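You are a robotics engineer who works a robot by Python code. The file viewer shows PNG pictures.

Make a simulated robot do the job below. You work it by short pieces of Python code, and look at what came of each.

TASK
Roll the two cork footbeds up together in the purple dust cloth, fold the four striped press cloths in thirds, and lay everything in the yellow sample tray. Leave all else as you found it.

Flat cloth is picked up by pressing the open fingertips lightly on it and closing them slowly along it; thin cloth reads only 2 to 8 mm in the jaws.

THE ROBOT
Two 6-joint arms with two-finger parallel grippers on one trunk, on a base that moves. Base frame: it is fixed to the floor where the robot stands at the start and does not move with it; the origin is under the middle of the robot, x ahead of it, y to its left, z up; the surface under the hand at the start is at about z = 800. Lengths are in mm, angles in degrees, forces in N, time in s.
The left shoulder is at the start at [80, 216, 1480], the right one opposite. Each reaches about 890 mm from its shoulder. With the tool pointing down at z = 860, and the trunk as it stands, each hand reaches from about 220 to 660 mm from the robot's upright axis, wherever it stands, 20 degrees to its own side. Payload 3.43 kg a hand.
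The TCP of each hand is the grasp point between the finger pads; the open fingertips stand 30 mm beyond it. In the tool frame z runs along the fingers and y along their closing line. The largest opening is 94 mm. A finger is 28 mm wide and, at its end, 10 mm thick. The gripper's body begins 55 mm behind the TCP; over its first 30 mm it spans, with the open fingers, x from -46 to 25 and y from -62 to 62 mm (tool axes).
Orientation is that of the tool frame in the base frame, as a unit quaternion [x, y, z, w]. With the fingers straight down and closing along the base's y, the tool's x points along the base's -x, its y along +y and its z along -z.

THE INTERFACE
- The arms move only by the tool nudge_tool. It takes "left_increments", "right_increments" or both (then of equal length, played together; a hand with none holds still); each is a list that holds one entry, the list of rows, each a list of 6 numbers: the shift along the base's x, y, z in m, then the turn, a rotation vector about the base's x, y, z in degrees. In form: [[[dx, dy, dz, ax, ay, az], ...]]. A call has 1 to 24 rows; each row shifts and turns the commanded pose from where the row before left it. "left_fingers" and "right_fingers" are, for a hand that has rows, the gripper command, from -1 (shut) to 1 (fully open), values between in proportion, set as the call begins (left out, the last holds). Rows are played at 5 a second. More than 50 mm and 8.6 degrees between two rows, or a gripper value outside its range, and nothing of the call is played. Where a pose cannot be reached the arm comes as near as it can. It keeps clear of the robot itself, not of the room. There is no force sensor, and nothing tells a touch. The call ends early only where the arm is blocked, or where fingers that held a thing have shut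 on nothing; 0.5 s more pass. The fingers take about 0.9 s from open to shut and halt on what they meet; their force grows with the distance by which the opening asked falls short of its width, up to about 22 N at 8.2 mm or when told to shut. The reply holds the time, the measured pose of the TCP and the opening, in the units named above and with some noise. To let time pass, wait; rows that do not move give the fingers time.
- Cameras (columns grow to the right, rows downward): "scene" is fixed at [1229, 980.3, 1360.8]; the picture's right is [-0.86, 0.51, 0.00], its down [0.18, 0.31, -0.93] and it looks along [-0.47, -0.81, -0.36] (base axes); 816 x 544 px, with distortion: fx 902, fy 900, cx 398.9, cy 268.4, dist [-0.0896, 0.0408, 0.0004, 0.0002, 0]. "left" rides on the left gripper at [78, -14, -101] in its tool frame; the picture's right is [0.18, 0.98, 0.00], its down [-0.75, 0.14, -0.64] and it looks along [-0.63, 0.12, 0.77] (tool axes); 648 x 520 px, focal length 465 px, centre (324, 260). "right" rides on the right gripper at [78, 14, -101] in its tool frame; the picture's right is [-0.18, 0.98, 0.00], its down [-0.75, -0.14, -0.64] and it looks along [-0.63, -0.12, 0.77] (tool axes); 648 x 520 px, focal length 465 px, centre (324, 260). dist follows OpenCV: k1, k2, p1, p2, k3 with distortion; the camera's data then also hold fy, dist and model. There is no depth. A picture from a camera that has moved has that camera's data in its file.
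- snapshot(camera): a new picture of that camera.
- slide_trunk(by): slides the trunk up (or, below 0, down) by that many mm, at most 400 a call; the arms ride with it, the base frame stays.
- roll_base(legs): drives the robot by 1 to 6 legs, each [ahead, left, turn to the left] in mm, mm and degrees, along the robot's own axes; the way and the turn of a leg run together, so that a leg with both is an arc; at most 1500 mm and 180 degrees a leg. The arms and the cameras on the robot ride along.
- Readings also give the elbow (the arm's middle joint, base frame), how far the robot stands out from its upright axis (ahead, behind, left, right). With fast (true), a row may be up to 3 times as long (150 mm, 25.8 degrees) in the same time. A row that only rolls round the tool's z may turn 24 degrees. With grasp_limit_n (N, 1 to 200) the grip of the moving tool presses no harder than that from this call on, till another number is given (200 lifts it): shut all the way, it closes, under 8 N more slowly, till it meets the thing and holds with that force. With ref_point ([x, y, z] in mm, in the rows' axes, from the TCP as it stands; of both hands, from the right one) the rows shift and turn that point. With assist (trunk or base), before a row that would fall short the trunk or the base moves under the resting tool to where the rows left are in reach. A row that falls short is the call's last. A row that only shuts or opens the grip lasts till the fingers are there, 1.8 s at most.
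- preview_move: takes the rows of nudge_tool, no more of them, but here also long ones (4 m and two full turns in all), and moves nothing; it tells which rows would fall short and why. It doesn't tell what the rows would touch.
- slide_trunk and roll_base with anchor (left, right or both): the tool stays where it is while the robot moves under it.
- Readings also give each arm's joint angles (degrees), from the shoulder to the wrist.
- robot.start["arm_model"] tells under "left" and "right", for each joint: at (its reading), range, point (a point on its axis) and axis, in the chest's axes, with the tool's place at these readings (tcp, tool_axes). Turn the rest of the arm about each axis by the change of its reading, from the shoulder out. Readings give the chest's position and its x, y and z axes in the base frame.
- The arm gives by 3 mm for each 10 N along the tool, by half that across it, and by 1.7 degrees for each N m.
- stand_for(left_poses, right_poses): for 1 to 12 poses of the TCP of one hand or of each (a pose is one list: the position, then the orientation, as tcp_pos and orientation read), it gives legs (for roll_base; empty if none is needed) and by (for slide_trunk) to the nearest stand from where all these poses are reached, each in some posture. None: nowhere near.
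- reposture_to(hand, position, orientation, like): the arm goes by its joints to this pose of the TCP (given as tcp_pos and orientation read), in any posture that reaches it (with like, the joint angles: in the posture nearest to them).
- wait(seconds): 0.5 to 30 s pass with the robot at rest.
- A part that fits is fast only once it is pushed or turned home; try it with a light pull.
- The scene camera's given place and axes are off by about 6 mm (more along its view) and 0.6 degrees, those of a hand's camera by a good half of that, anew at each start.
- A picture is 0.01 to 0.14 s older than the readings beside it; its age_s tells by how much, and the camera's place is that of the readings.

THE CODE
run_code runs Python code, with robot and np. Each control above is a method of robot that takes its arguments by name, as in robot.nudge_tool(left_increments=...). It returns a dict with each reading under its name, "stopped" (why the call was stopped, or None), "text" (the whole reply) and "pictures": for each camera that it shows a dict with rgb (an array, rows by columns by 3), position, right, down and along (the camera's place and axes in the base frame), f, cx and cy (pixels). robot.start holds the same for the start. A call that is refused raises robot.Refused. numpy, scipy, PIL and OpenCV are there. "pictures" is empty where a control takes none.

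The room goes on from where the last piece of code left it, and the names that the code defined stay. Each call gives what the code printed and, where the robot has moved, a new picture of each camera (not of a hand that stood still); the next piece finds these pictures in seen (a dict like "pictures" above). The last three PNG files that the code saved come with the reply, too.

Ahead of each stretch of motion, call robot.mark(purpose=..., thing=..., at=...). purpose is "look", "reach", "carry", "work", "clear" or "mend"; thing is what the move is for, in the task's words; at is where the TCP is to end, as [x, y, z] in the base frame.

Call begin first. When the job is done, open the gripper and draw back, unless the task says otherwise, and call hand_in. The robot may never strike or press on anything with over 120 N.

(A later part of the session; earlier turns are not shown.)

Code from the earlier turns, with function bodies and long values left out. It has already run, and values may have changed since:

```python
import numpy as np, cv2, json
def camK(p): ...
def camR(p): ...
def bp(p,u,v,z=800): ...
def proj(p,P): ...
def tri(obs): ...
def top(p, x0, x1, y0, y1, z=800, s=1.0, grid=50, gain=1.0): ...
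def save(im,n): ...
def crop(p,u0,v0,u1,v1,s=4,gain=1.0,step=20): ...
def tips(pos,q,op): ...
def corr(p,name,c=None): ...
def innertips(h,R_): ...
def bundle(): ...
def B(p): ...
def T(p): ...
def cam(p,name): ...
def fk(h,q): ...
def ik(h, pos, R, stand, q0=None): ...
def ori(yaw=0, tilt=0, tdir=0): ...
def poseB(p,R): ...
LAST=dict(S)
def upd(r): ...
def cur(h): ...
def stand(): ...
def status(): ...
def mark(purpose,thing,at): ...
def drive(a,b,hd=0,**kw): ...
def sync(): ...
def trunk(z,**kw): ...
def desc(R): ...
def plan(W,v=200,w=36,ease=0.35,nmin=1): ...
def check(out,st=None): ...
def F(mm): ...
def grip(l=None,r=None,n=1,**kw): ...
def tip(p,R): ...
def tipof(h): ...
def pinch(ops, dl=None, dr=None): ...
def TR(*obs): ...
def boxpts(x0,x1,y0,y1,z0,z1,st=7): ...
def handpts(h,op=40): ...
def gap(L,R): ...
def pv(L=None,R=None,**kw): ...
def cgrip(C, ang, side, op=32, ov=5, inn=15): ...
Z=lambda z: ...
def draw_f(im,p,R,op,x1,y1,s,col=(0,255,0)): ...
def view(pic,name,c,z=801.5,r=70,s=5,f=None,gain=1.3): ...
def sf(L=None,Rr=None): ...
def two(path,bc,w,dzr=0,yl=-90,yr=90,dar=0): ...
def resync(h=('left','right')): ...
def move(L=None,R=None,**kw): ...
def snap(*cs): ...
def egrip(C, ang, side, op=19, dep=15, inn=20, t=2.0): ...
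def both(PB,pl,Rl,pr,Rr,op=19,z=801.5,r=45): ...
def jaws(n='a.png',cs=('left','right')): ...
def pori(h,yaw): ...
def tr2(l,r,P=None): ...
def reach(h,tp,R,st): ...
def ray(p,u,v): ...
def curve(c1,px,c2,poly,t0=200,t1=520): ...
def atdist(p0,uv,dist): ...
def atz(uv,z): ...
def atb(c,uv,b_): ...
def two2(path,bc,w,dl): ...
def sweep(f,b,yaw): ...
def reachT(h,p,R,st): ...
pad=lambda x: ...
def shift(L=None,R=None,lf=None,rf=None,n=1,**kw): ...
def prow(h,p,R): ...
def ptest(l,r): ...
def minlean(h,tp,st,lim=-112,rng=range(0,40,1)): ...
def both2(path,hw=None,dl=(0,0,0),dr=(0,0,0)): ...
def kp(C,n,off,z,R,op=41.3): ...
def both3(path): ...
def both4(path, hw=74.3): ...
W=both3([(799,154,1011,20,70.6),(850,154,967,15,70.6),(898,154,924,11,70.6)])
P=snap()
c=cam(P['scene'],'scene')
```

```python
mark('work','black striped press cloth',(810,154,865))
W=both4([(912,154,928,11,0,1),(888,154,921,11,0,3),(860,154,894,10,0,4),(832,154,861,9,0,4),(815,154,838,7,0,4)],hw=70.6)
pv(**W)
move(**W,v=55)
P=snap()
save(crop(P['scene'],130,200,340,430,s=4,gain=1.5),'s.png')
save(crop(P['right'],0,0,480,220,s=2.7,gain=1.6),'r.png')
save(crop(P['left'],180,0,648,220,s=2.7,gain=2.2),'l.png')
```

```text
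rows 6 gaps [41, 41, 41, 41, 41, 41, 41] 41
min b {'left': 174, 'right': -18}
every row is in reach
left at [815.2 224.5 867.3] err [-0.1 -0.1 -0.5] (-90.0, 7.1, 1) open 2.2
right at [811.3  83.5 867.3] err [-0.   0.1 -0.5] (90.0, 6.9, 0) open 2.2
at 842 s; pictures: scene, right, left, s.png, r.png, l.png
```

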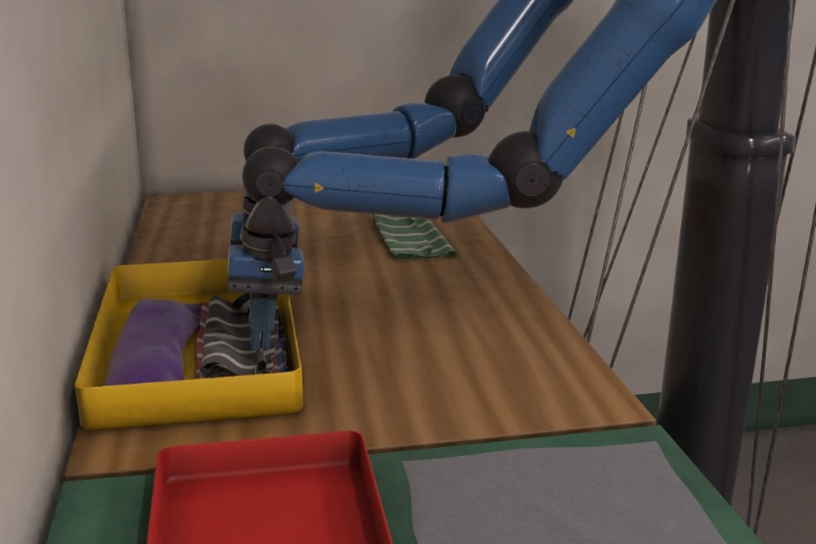

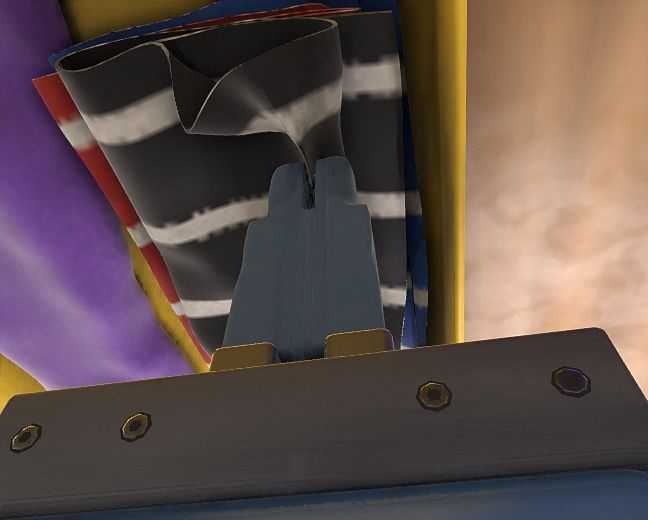

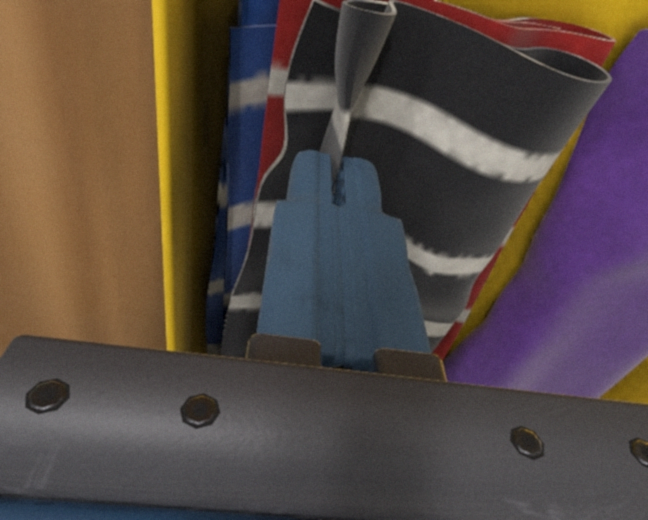

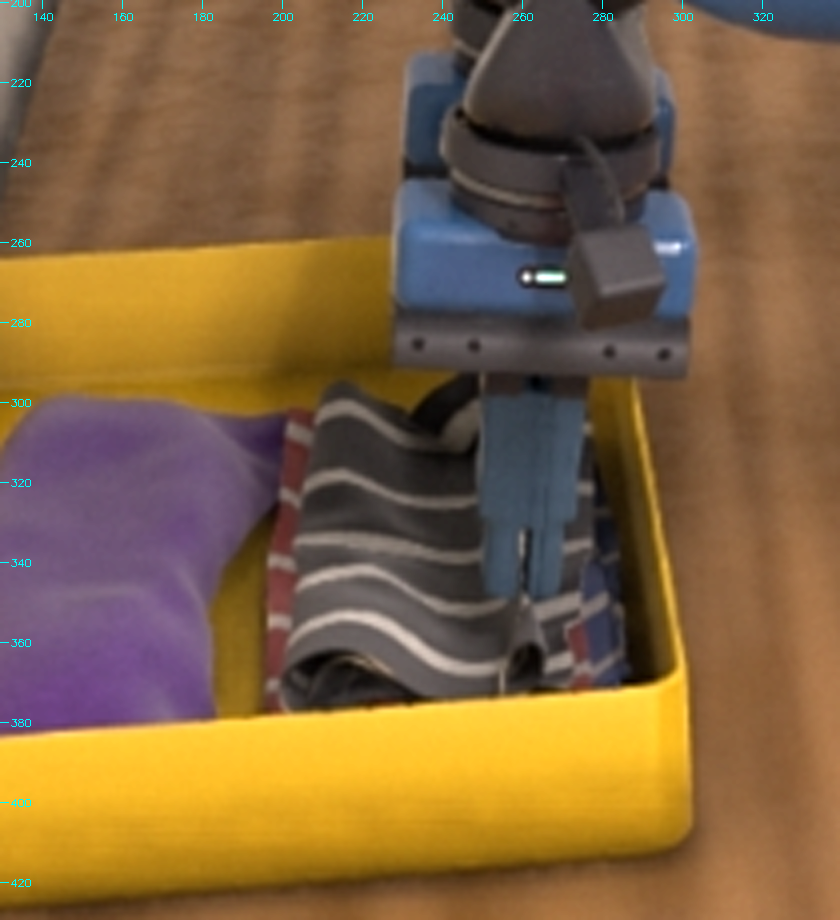

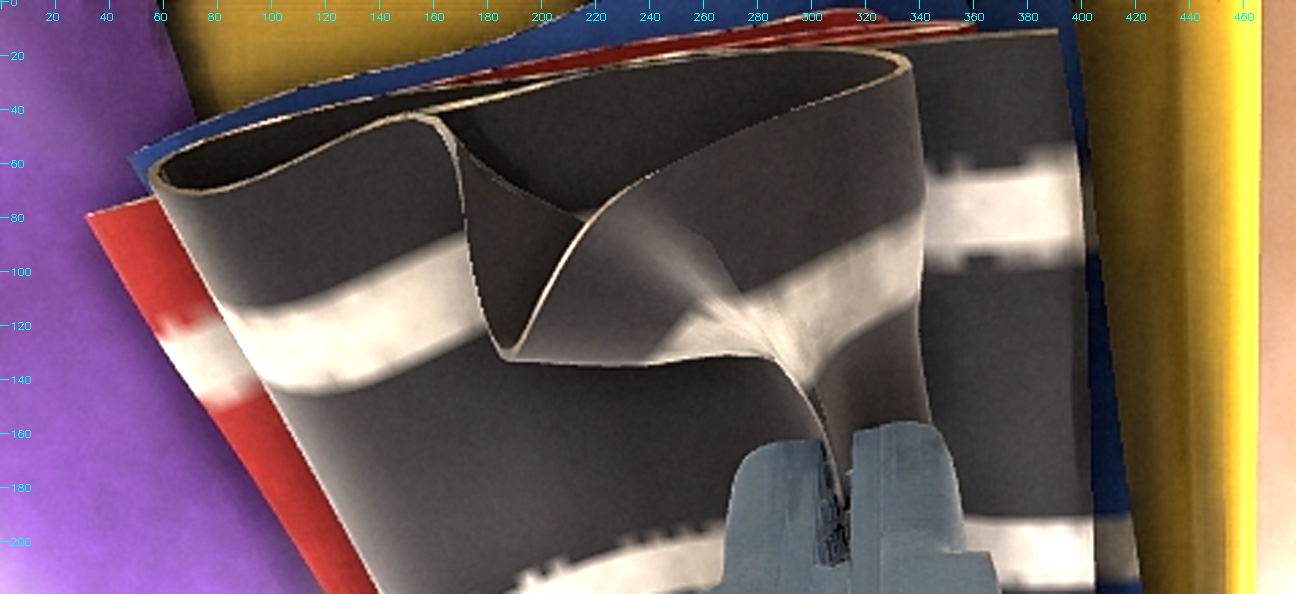

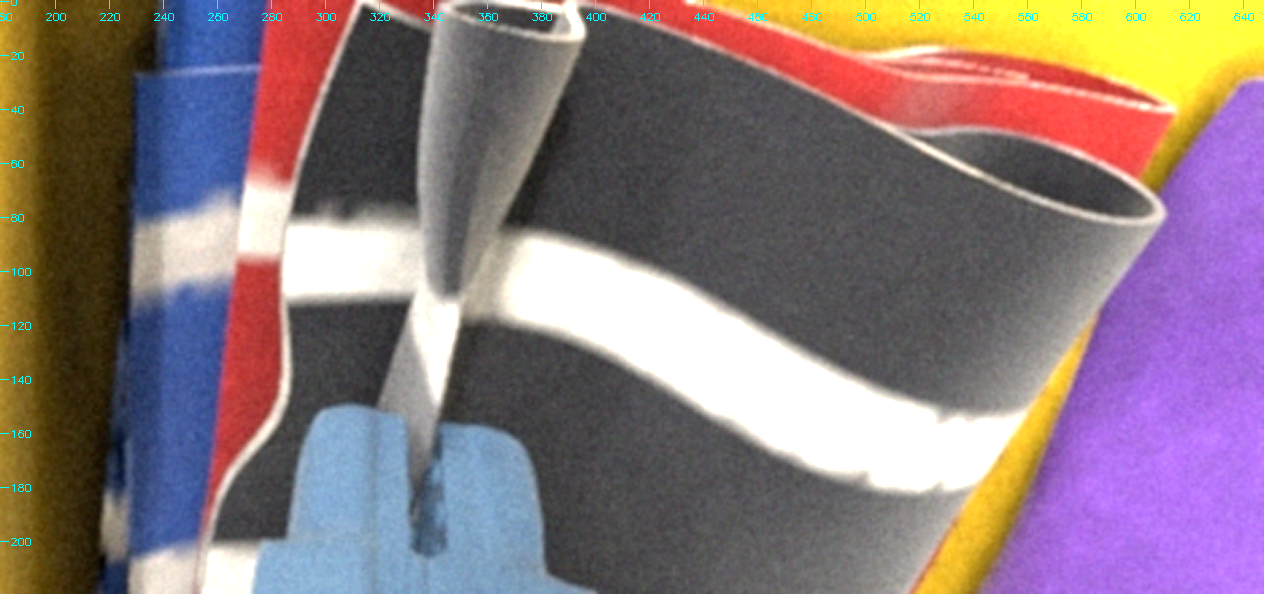

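```python
W=dict(L=[tip((799,224.6,836),ori(-90,2,0))],R=[tip((796,83.4,836),ori(82,2,0))])
pv(**W)
move(**W,v=30,w=15)
P=snap()
save(crop(P['scene'],170,260,320,400,s=6,gain=1.6),'s.png')
save(crop(P['right'],0,0,480,220,s=2.7,gain=1.6),'r.png')
save(crop(P['left'],180,0,648,220,s=2.7,gain=2.2),'l.png')
```

```text
rows 3 gaps [41, 39, 36, 35] 35
min b {'left': 174, 'right': -18}
every row is in reach
left at [798.1 224.7 865.3] err [ 0.1  0.1 -0.7] (-90.0, 1.7, -3) open 2.2
right at [795.5  84.1 865.4] err [ 0.6  0.7 -0.6] (82.2, 1.8, 6) open 2.2
at 843 s; pictures: scene, right, left, s.png, r.png, l.png
```

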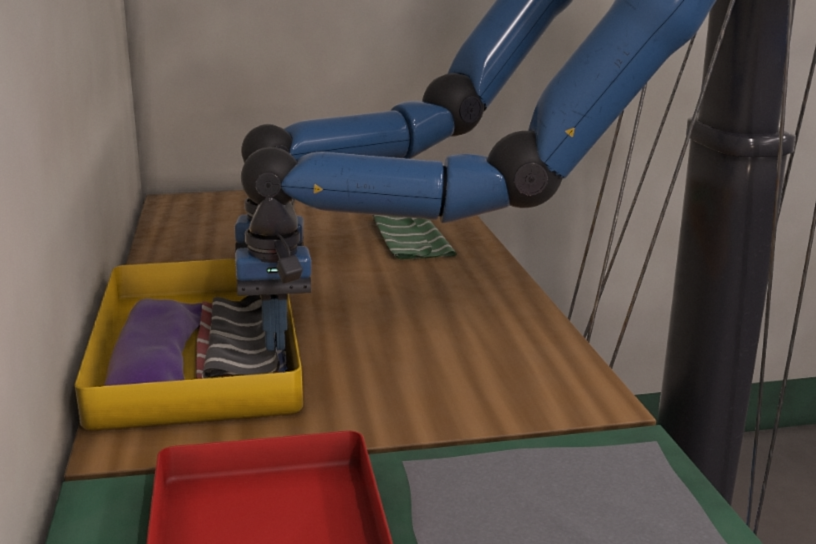

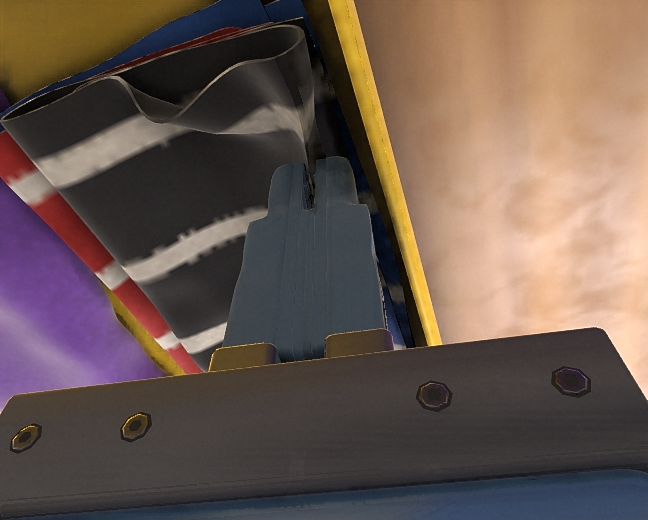

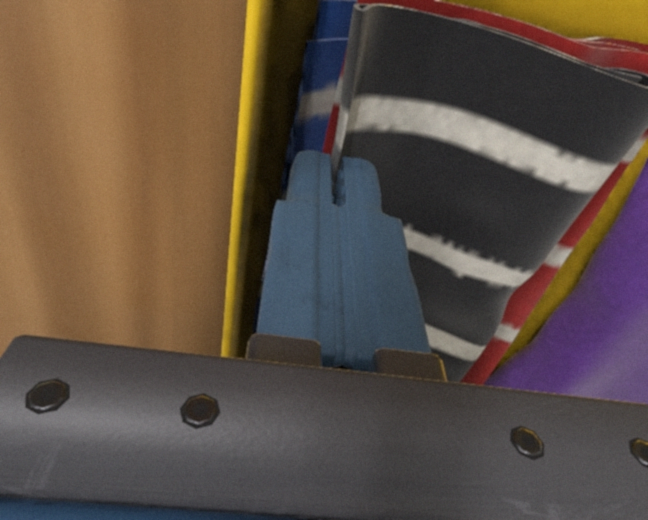

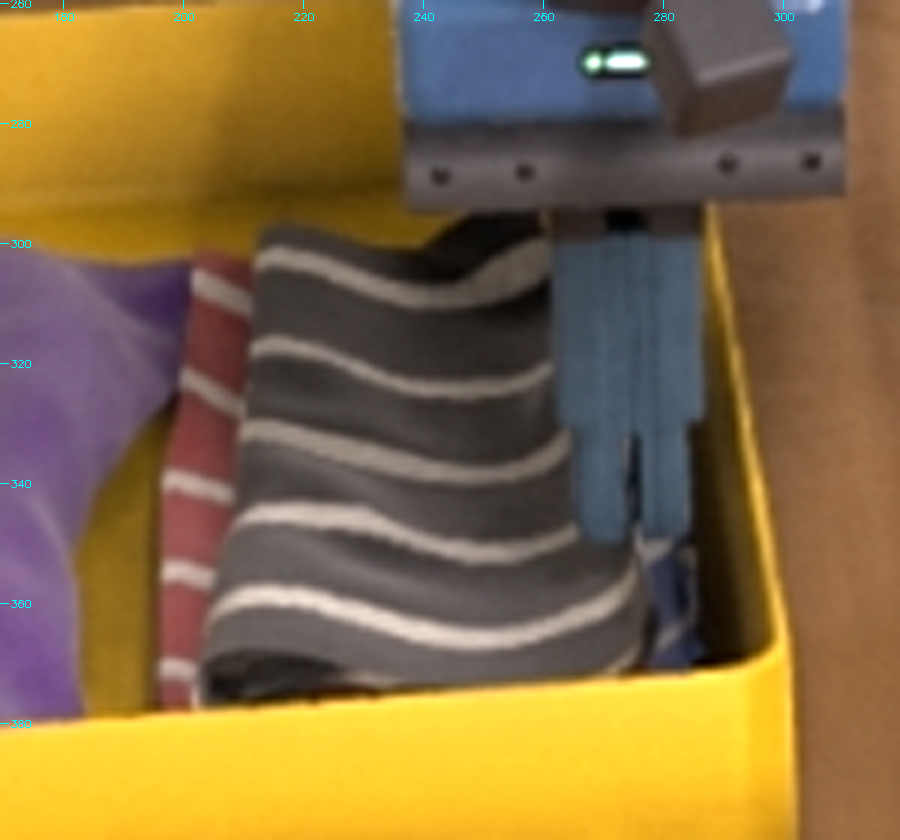

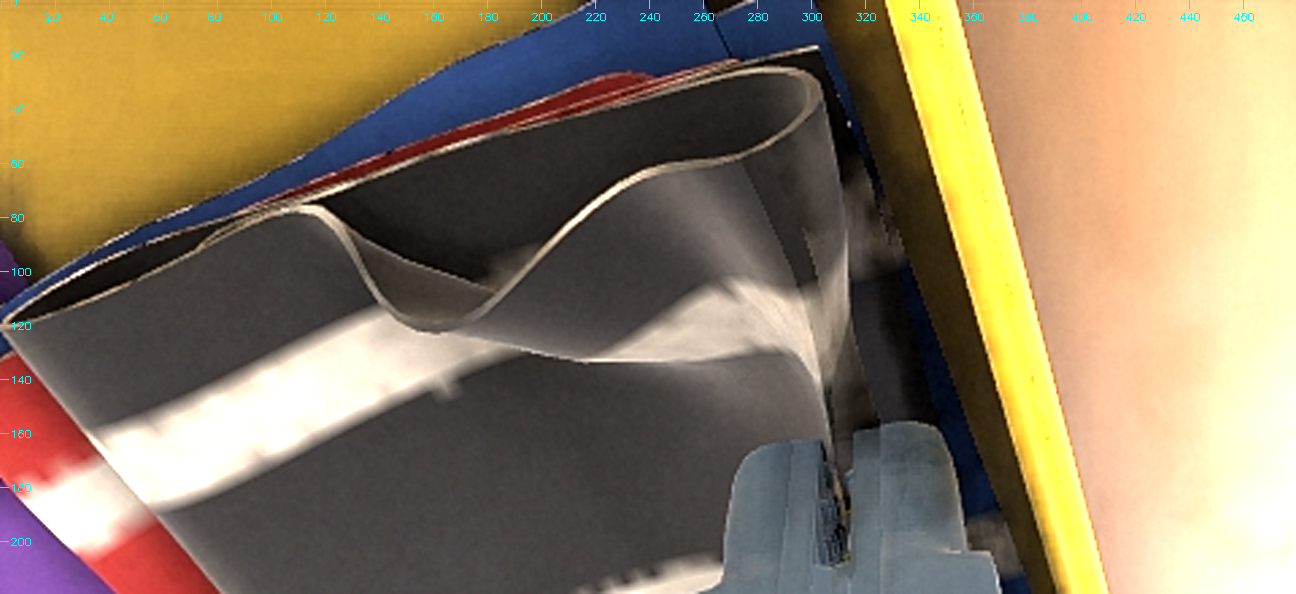

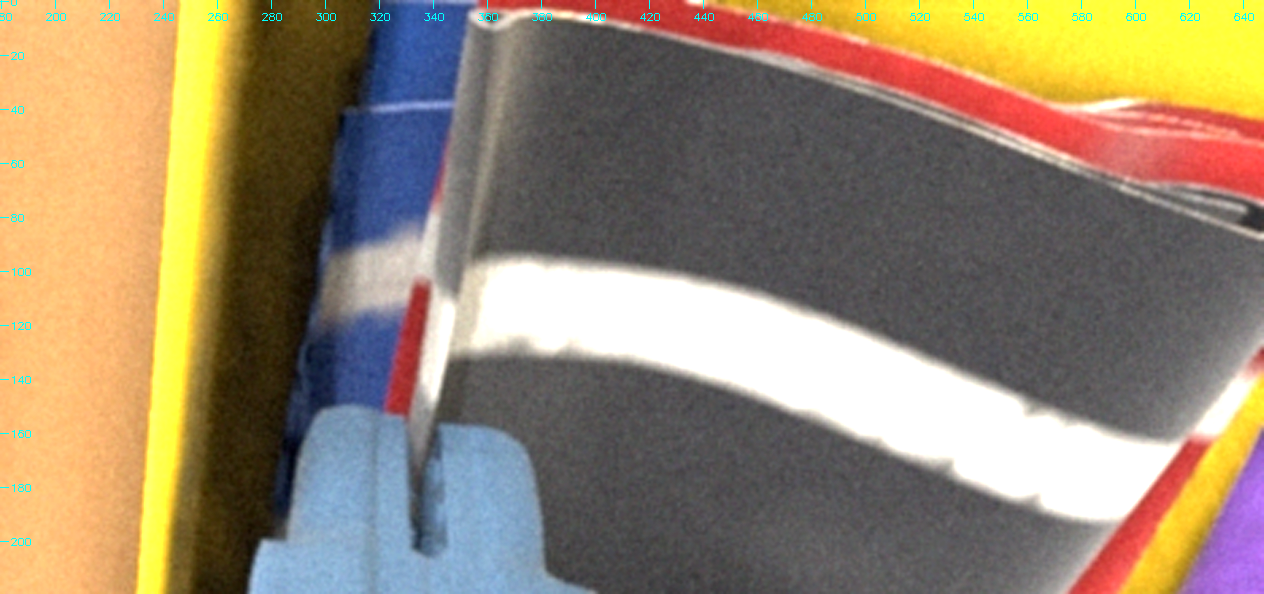

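```python
cl=cam(P['left'],'left'); cr=cam(P['right'],'right'); c=cam(P['scene'],'scene')
pts={'far crease':(2,120),'inner edge':(73,92),'dip':(115,77),'hump':(160,122),'mid':(215,80),'sh':(245,62),'bend':(302,36),'bot':(280,25),'free edge':(301,17)}
for k,(u,v) in pts.items():
    print(k,[atb(cr,(u,v),b).round(0).tolist() for b in (30,34,38,44)])
for u,v in [(213,298),(240,301),(250,295),(259,294)]: print('scene',atb(c,(u,v),33).round(0))
for nm,o in [('far s1',((P,'scene',212,303),(P,'right',44,175))),('far s2',((P,'scene',211,317),(P,'right',122,272))),('far s5',((P,'scene',205,362),(P,'left',604,177))),('far s4',((P,'scene',208,346),(P,'left',522,278)))]:
    print(nm,end=' '); TR(*o)
```

```text
far crease [[874.0, 30.0, 838.0], [893.0, 34.0, 817.0], [912.0, 38.0, 795.0], [940.0, 44.0, 763.0]]
inner edge [[851.0, 30.0, 836.0], [866.0, 34.0, 814.0], [881.0, 38.0, 792.0], [903.0, 44.0, 759.0]]
dip [[837.0, 30.0, 836.0], [849.0, 34.0, 814.0], [862.0, 38.0, 793.0], [880.0, 44.0, 760.0]]
hump [[806.0, 30.0, 886.0], [813.0, 34.0, 873.0], [820.0, 38.0, 860.0], [830.0, 44.0, 840.0]]
mid [[798.0, 30.0, 872.0], [804.0, 34.0, 856.0], [810.0, 38.0, 841.0], [818.0, 44.0, 817.0]]
sh [[793.0, 30.0, 867.0], [798.0, 34.0, 850.0], [802.0, 38.0, 833.0], [809.0, 44.0, 808.0]]
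bend [[781.0, 30.0, 862.0], [784.0, 34.0, 845.0], [786.0, 38.0, 827.0], [790.0, 44.0, 801.0]]
bot [[788.0, 30.0, 846.0], [791.0, 34.0, 825.0], [795.0, 38.0, 805.0], [801.0, 44.0, 774.0]]
free edge [[782.0, 30.0, 845.0], [785.0, 34.0, 825.0], [788.0, 38.0, 804.0], [793.0, 44.0, 774.0]]
scene [882.  33. 833.]
scene [841.  33. 825.]
scene [825.  33. 834.]
scene [812.  33. 835.]
far s1 [882.1  50.7 831.9] [array([0.5, 0.4]), array([-3.3,  1. ])]
far s2 [883.7  97.  829.5] [array([0.2, 0.1]), array([-0.8,  0.3])]
far s5 [889.8 241.6 828.3] [array([0.2, 0.2]), array([0.7, 0.7])]
far s4 [885.9 192.4 826.9] [array([0.8, 0.9]), array([2.7, 3.1])]
at 843 s; pictures: none, as the robot has not moved
```

```python
W=dict(L=[tip((794,224.6,824),ori(-90,2,180))],R=[tip((791,83.4,824),ori(83,3,180))])
pv(**W)
move(**W,v=25,w=12)
P=snap()
save(crop(P['scene'],170,260,320,400,s=6,gain=1.6),'s.png')
save(crop(P['right'],0,0,480,220,s=2.7,gain=1.6),'r.png')
save(crop(P['left'],180,0,648,220,s=2.7,gain=2.2),'l.png')
```

```text
rows 2 gaps [35, 35, 35] 35
min b {'left': 174, 'right': -18}
every row is in reach
left at [795.2 224.7 852.9] err [ 0.2  0.1 -1.1] (-90.0, 1.9, 173) open 2.2
right at [792.2  84.  853.9] err [-0.4  0.6 -0.1] (82.7, 2.9, 178) open 2.2
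at 844 s; pictures: scene, right, left, s.png, r.png, l.png
```

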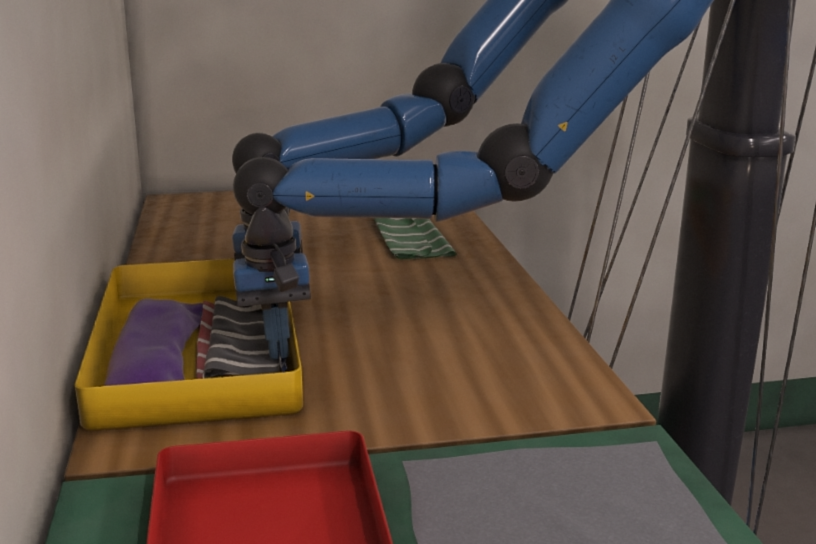

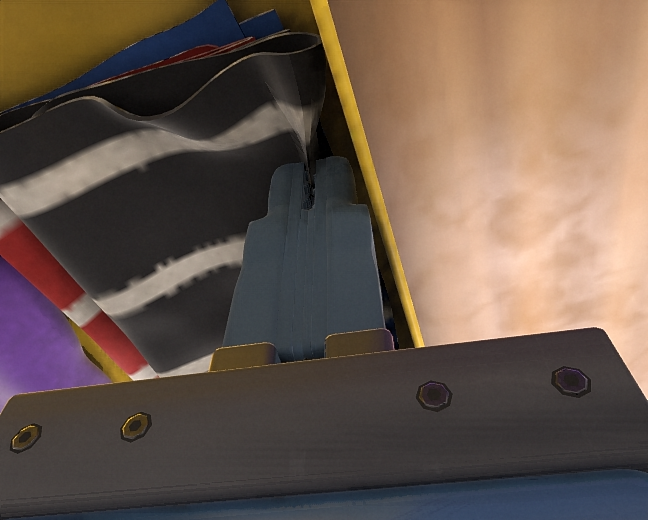

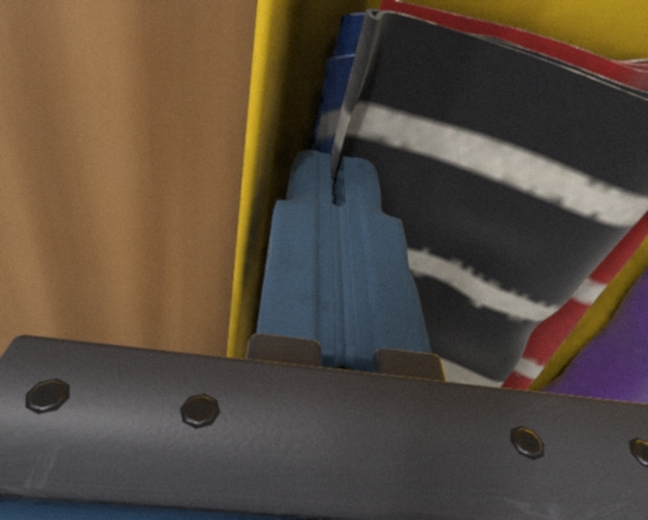

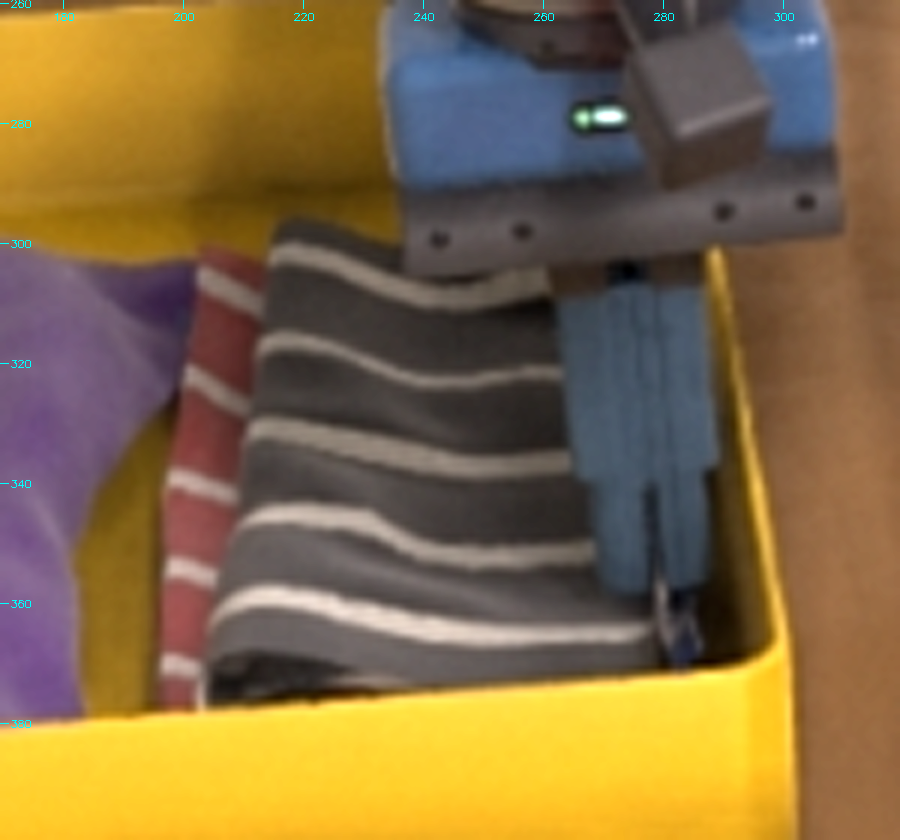

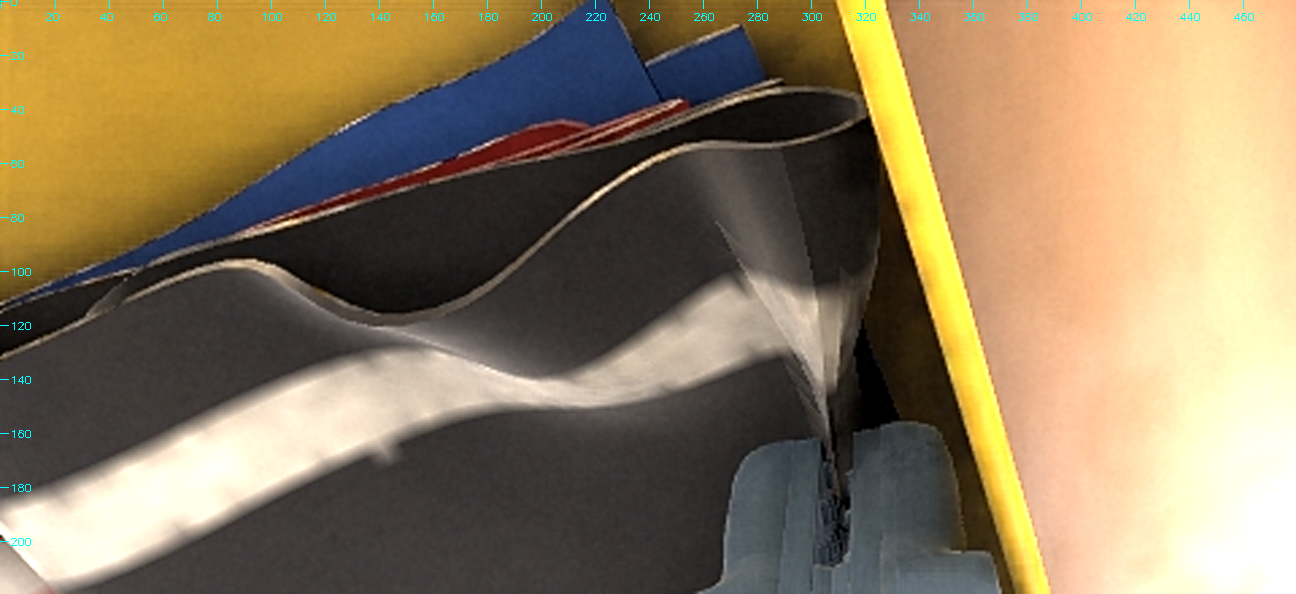

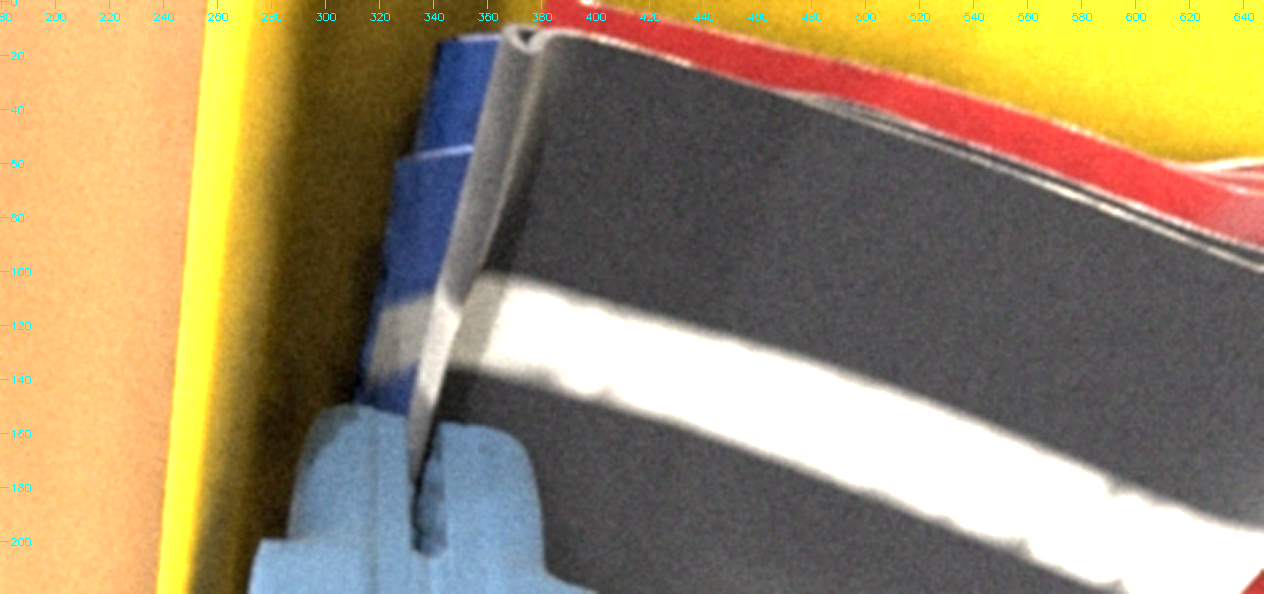

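```python
mark('clear','black striped press cloth',(800,154,945))
shift(L=(3,0,0),R=(4,0,0),lf=F(11),rf=F(11),n=3)
W=dict(L=[tip((796,224.6,850),ori(-90,0,0)),tip((800,224.6,915),ori(-90,8,0))],R=[tip((794,83.4,850),ori(85,0,0)),tip((800,83.4,915),ori(90,8,0))])
move(**W,v=80)
P=snap()
save(crop(P['scene'],170,260,320,400,s=6,gain=1.6),'s.png')
```

```text
left at [796.  225.2 943.9] err [ 0.1  0.6 -0.8] (-90.0, 7.8, -1) open 11.2
right at [795.3  83.1 944.5] err [-0.6 -0.3 -0.2] (89.8, 8.1, 1) open 11.2
at 848 s; pictures: scene, right, left, s.png
```

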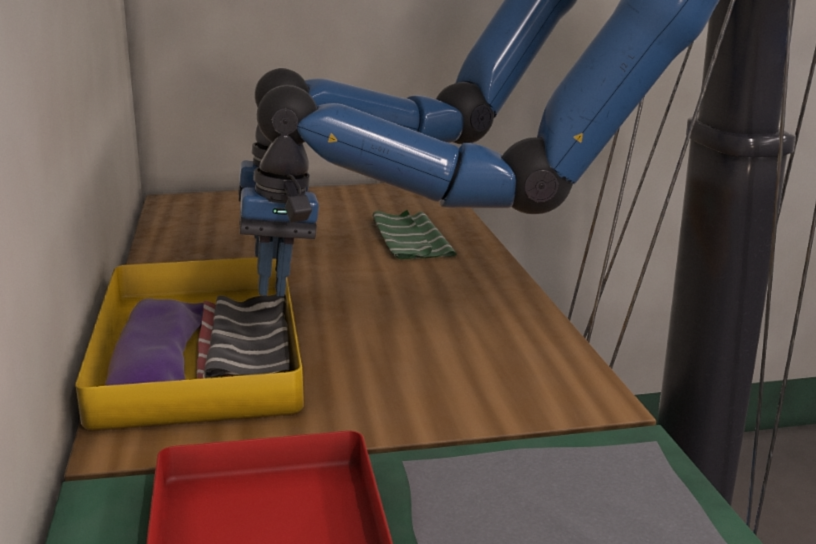

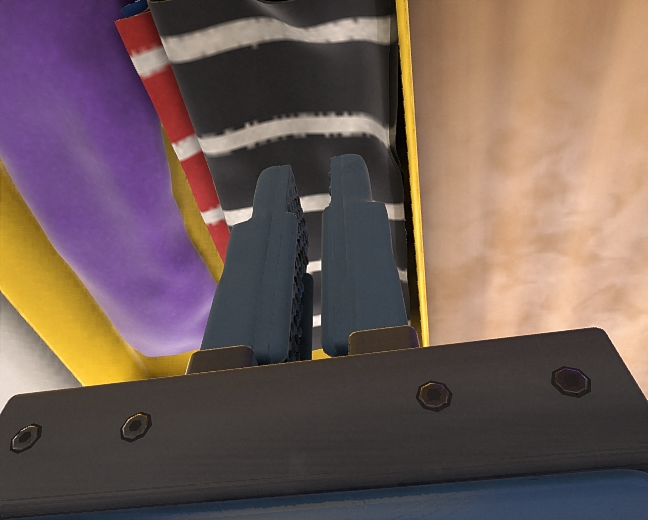

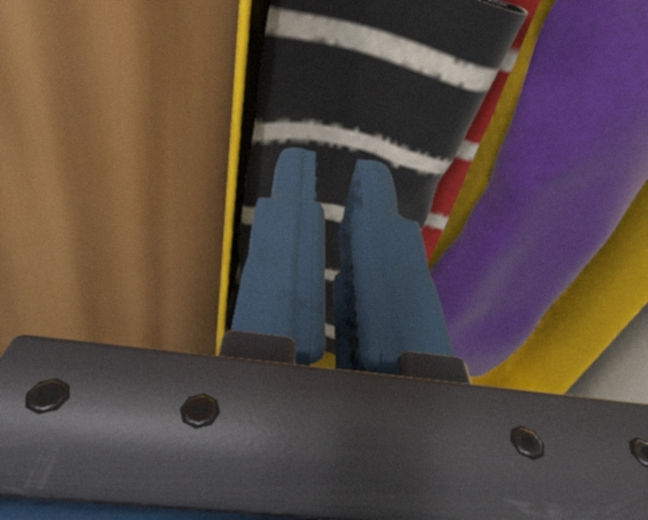

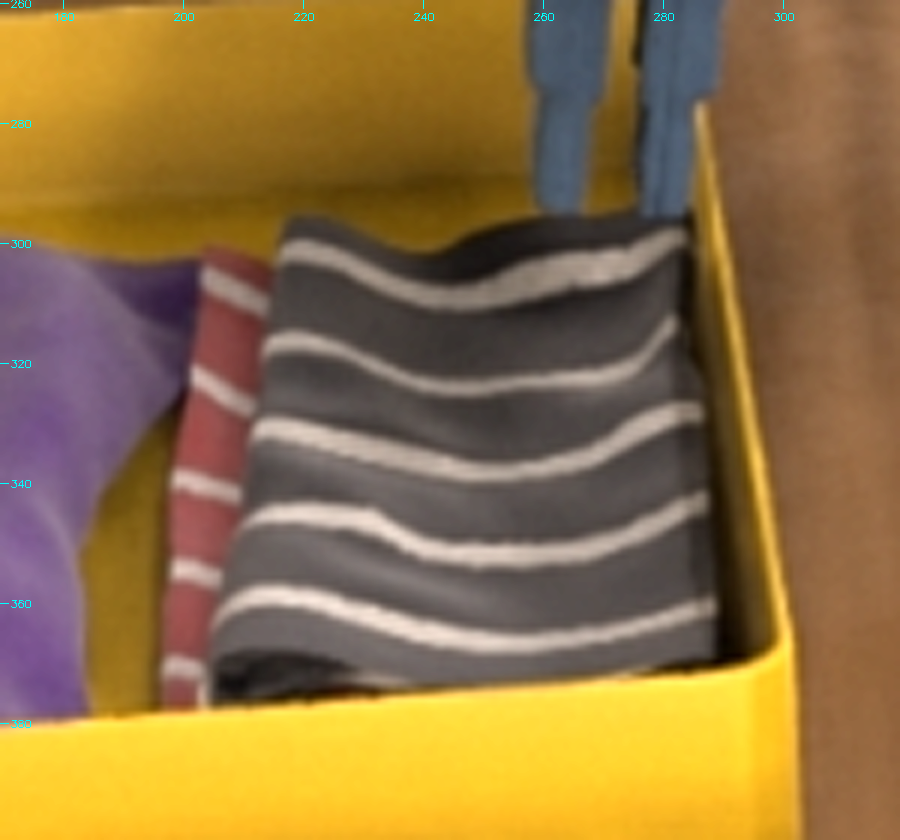

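```python
for nm,o in [('far s1',((P,'scene',216.5,302),(P,'right',168,52))),('far s2',((P,'scene',213.5,317),(P,'right',201,146))),('far s5',((P,'scene',205.5,362),(P,'left',492,80))),('far s4',((P,'scene',210,346),(P,'left',447,166))),
             ('near s1',((P,'scene',283.5,298.5),(P,'right',393,29))),('near s2',((P,'scene',282,313.5),(P,'right',390,136))),('near s5',((P,'scene',288.5,360.5),(P,'left',266,22))),('near s4',((P,'scene',287,343),(P,'left',253,132))),('near s3',((P,'left',242,215),(P,'right',404,211)))]:
    print(nm,end=' '); TR(*o)
for ch in (1375,1420,1470,1520):
    st=(190,-298,0,ch)
    print(ch,[reachT(h,*tip((558,b,805),ori(y,12,180)),st)[:2] for h,b,y in(('left',-227,-90),('right',-367,90))])
```

```text
far s1 [875.7  51.3 833.8] [array([0.2, 0.1]), array([-0.8,  0.1])]
far s2 [879.7  99.2 830.1] [array([0.4, 0.2]), array([-1.2,  0.2])]
far s5 [889.2 241.8 828.5] [array([0.1, 0.1]), array([0.3, 0.2])]
far s4 [883.7 195.5 829.2] [array([0.3, 0.2]), array([0.7, 0.4])]
near s1 [775.7  56.9 834.4] [array([-0.,  0.]), array([ 0.1, -0. ])]
near s2 [781.3 105.1 830.7] [array([-0.3,  0. ]), array([ 0.9, -0.1])]
near s5 [781.6 250.2 825.4] [array([-0.3, -0. ]), array([-0.9, -0.3])]
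near s4 [780.3 202.4 828.5] [array([-0.3, -0. ]), array([-0.7, -0.2])]
near s3 [779.  152.4 826.3] [array([-0.2, -0. ]), array([-0.2,  0. ])]
1375 [(0.0, [-23, 2, 99, 5, -111, -65]), (0.0, [-24, 2, 99, 5, -111, -65])]
1420 [(0.0, [-23, 2, 91, 5, -103, -66]), (0.0, [-24, 2, 90, 5, -103, -66])]
1470 [(0.0, [-23, 3, 80, 5, -94, -67]), (0.0, [-24, 3, 80, 5, -94, -67])]
1520 [(0.0, [-23, 6, 67, 5, -84, -68]), (0.0, [-24, 6, 67, 5, -84, -67])]
at 848 s; pictures: none, as the robot has not moved
```

```python
mark('reach','green striped press cloth',(565,-297,835))
trunk(1440)
r=drive(190,-294,0); print(r['stopped'], np.round(stand(),1))
W=dict(L=[tip((660,-200,915),ori(-90,4,0)),tip((570,-226,835),ori(-90,5,180))],R=[tip((660,-341,915),ori(90,4,0)),tip((570,-367,835),ori(90,5,180))])
pv(**W)
move(**W,v=200,lf=F(30),rf=F(30))
P=snap()
save(crop(P['scene'],360,170,480,290,s=9,gain=1.5),'s.png')
```

```text
None [ 193.3 -294.3    0.3 1440.2]
rows 9 gaps [41, 41, 41, 41, 41, 41, 40, 40, 40, 41] 41
min b {'left': -276, 'right': -469}
every row is in reach
left at [ 573.  -225.   865.9] err [0.4 1.  1. ] (-90.0, 4.8, -179) open 30.2
right at [ 572.2 -365.6  865.1] err [-0.4  1.4  0.2] (90.2, 4.8, -179) open 30.2
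at 855 s; pictures: scene, right, left, s.png
```

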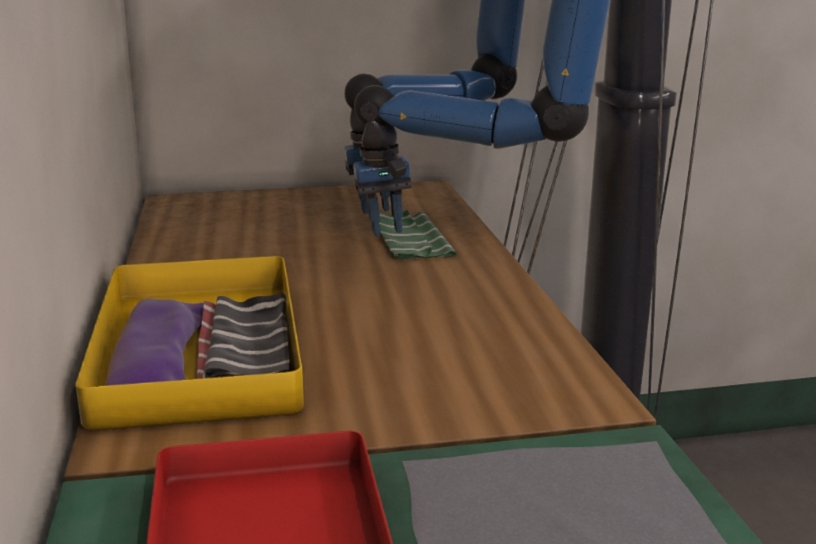

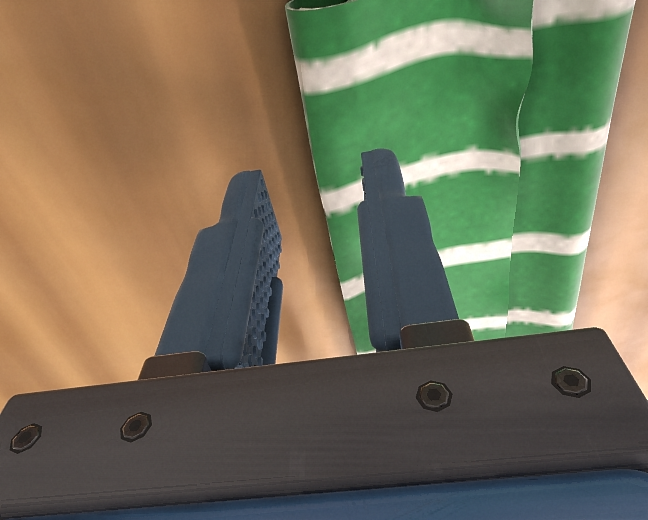

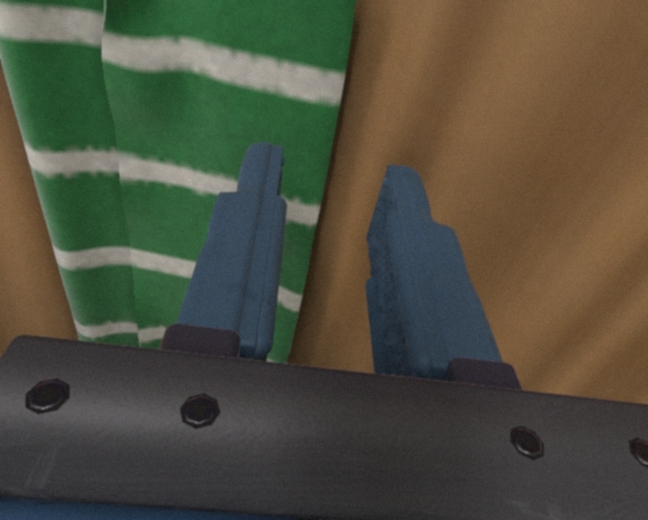

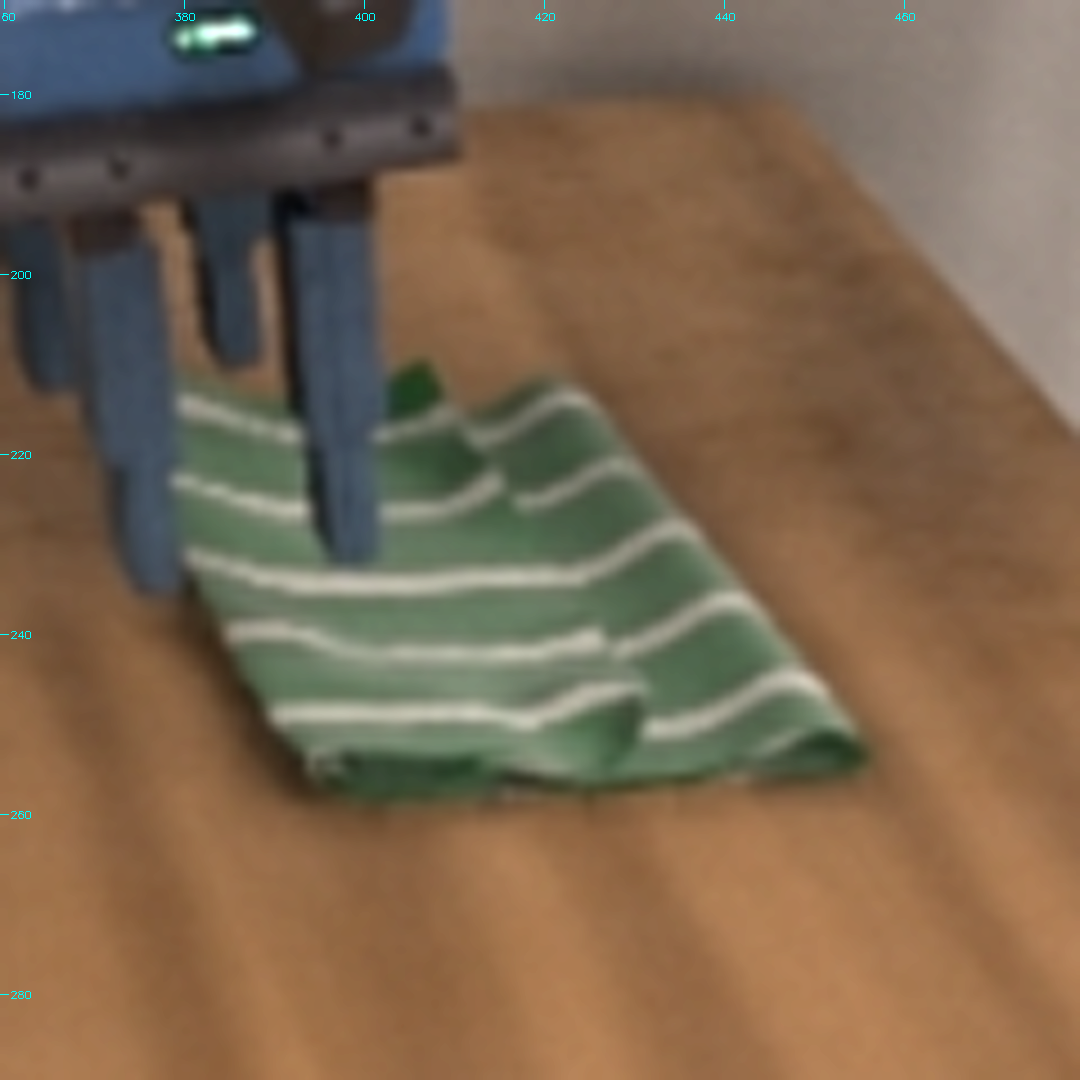

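```python
cl=cam(P['left'],'left'); cr=cam(P['right'],'right'); c=cam(P['scene'],'scene')
for nm,o in [('s1',((P,'scene',373.5,214.5),(P,'right',300,77))),('s2',((P,'scene',376.5,223),(P,'right',324,204))),('s3',((P,'right',342,292),(P,'left',299,303))),('s3',((P,'scene',380,231),(P,'left',299,303))),('s4',((P,'scene',384.5,240),(P,'left',317,215))),('s5',((P,'scene',390,249),(P,'left',342,88)))]:
    print(nm,end=' '); TR(*o)
for z in (810,814):
    print(z,[bp(cr,u,v,z).round(1).tolist() for u,v in [(286,8),(296,60),(303,94),(321,192),(327,216)]])
    print(z,[bp(cl,u,v,z).round(1).tolist() for u,v in [(357,0),(345,72),(339,105),(319,205),(315,226)]])
save(crop(P['right'],240,0,420,120,s=6,gain=1.4),'r.png')
```

```text
s1 [ 568.  -398.2  815.8] [array([-0.1,  0. ]), array([ 0.6, -0. ])]
s2 [ 569.4 -349.2  813.3] [array([ 0., -0.]), array([-0.,  0.])]
s3 [ 569.9 -299.8  810.9] [array([ 0.1, -0. ]), array([0.1, 0. ])]
s3 [ 570.3 -297.4  813.5] [array([0.2, 0.1]), array([0.9, 0.5])]
s4 [ 569.7 -250.2  811.3] [array([0.1, 0. ]), array([0.3, 0.2])]
s5 [ 568.4 -200.2  810.8] [array([-0.3, -0. ]), array([-1.3, -0.6])]
810 [[568.1, -416.8, 810.0], [568.4, -401.8, 810.0], [568.5, -390.8, 810.0], [569.6, -352.7, 810.0], [569.3, -341.3, 810.0]]
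810 [[567.9, -174.9, 810.0], [568.8, -195.4, 810.0], [569.1, -206.2, 810.0], [569.5, -246.2, 810.0], [569.7, -256.4, 810.0]]
814 [[568.0, -417.5, 814.0], [568.3, -402.9, 814.0], [568.4, -392.2, 814.0], [569.5, -355.1, 814.0], [569.2, -344.0, 814.0]]
814 [[567.8, -174.2, 814.0], [568.7, -194.2, 814.0], [569.0, -204.7, 814.0], [569.4, -243.7, 814.0], [569.6, -253.5, 814.0]]
at 855 s; pictures: r.png
```

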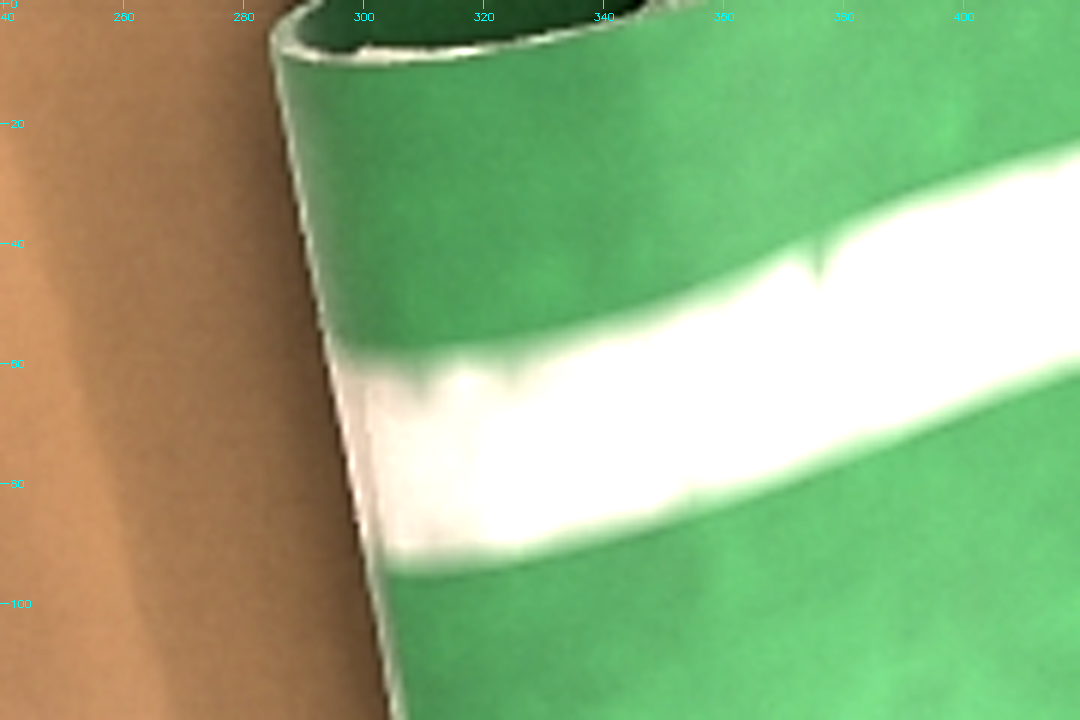

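```python
RL=ori(-90,12,180); RR=ori(90,12,180)
W=dict(L=[tip((564.5,-216.5,820),RL),tip((563.4,-216.5,804.3),RL)],R=[tip((564.5,-376.5,820),RR),tip((563.4,-376.5,804.5),RR)])
pv(**W)
move(**W,v=40,w=20,lf=F(21),rf=F(21))
P0=snap('left','right')
nL=RL[:,1]*np.sign(RL[0,1]); nR=RR[:,1]*np.sign(RR[0,1])
shift(L=-nL*4+np.array([0,0,0.5]),R=-nR*4+np.array([0,0,0.5]),lf=F(13),rf=F(13),n=2)
print(LAST['left_opening'],LAST['right_opening'])
P=snap()
save(np.vstack([crop(P0['right'],170,10,470,250,s=3,gain=1.3),crop(P['right'],170,10,470,250,s=3,gain=1.3)]),'r.png')
save(np.vstack([crop(P0['left'],170,10,470,250,s=3,gain=1.8),crop(P['left'],170,10,470,250,s=3,gain=1.8)]),'l.png')
```

```text
rows 3 gaps [41, 50, 60, 60] 60
min b {'left': -276, 'right': -478}
every row is in reach
left at [ 570.  -215.8  834.5] err [0.4 0.7 0.9] (-90.0, 11.8, -180) open 21.2
right at [ 569.9 -374.7  834.5] err [0.3 1.8 0.7] (90.2, 11.8, -180) open 21.2
13.3 13.3
at 858 s; pictures: scene, right, left, r.png, l.png
```

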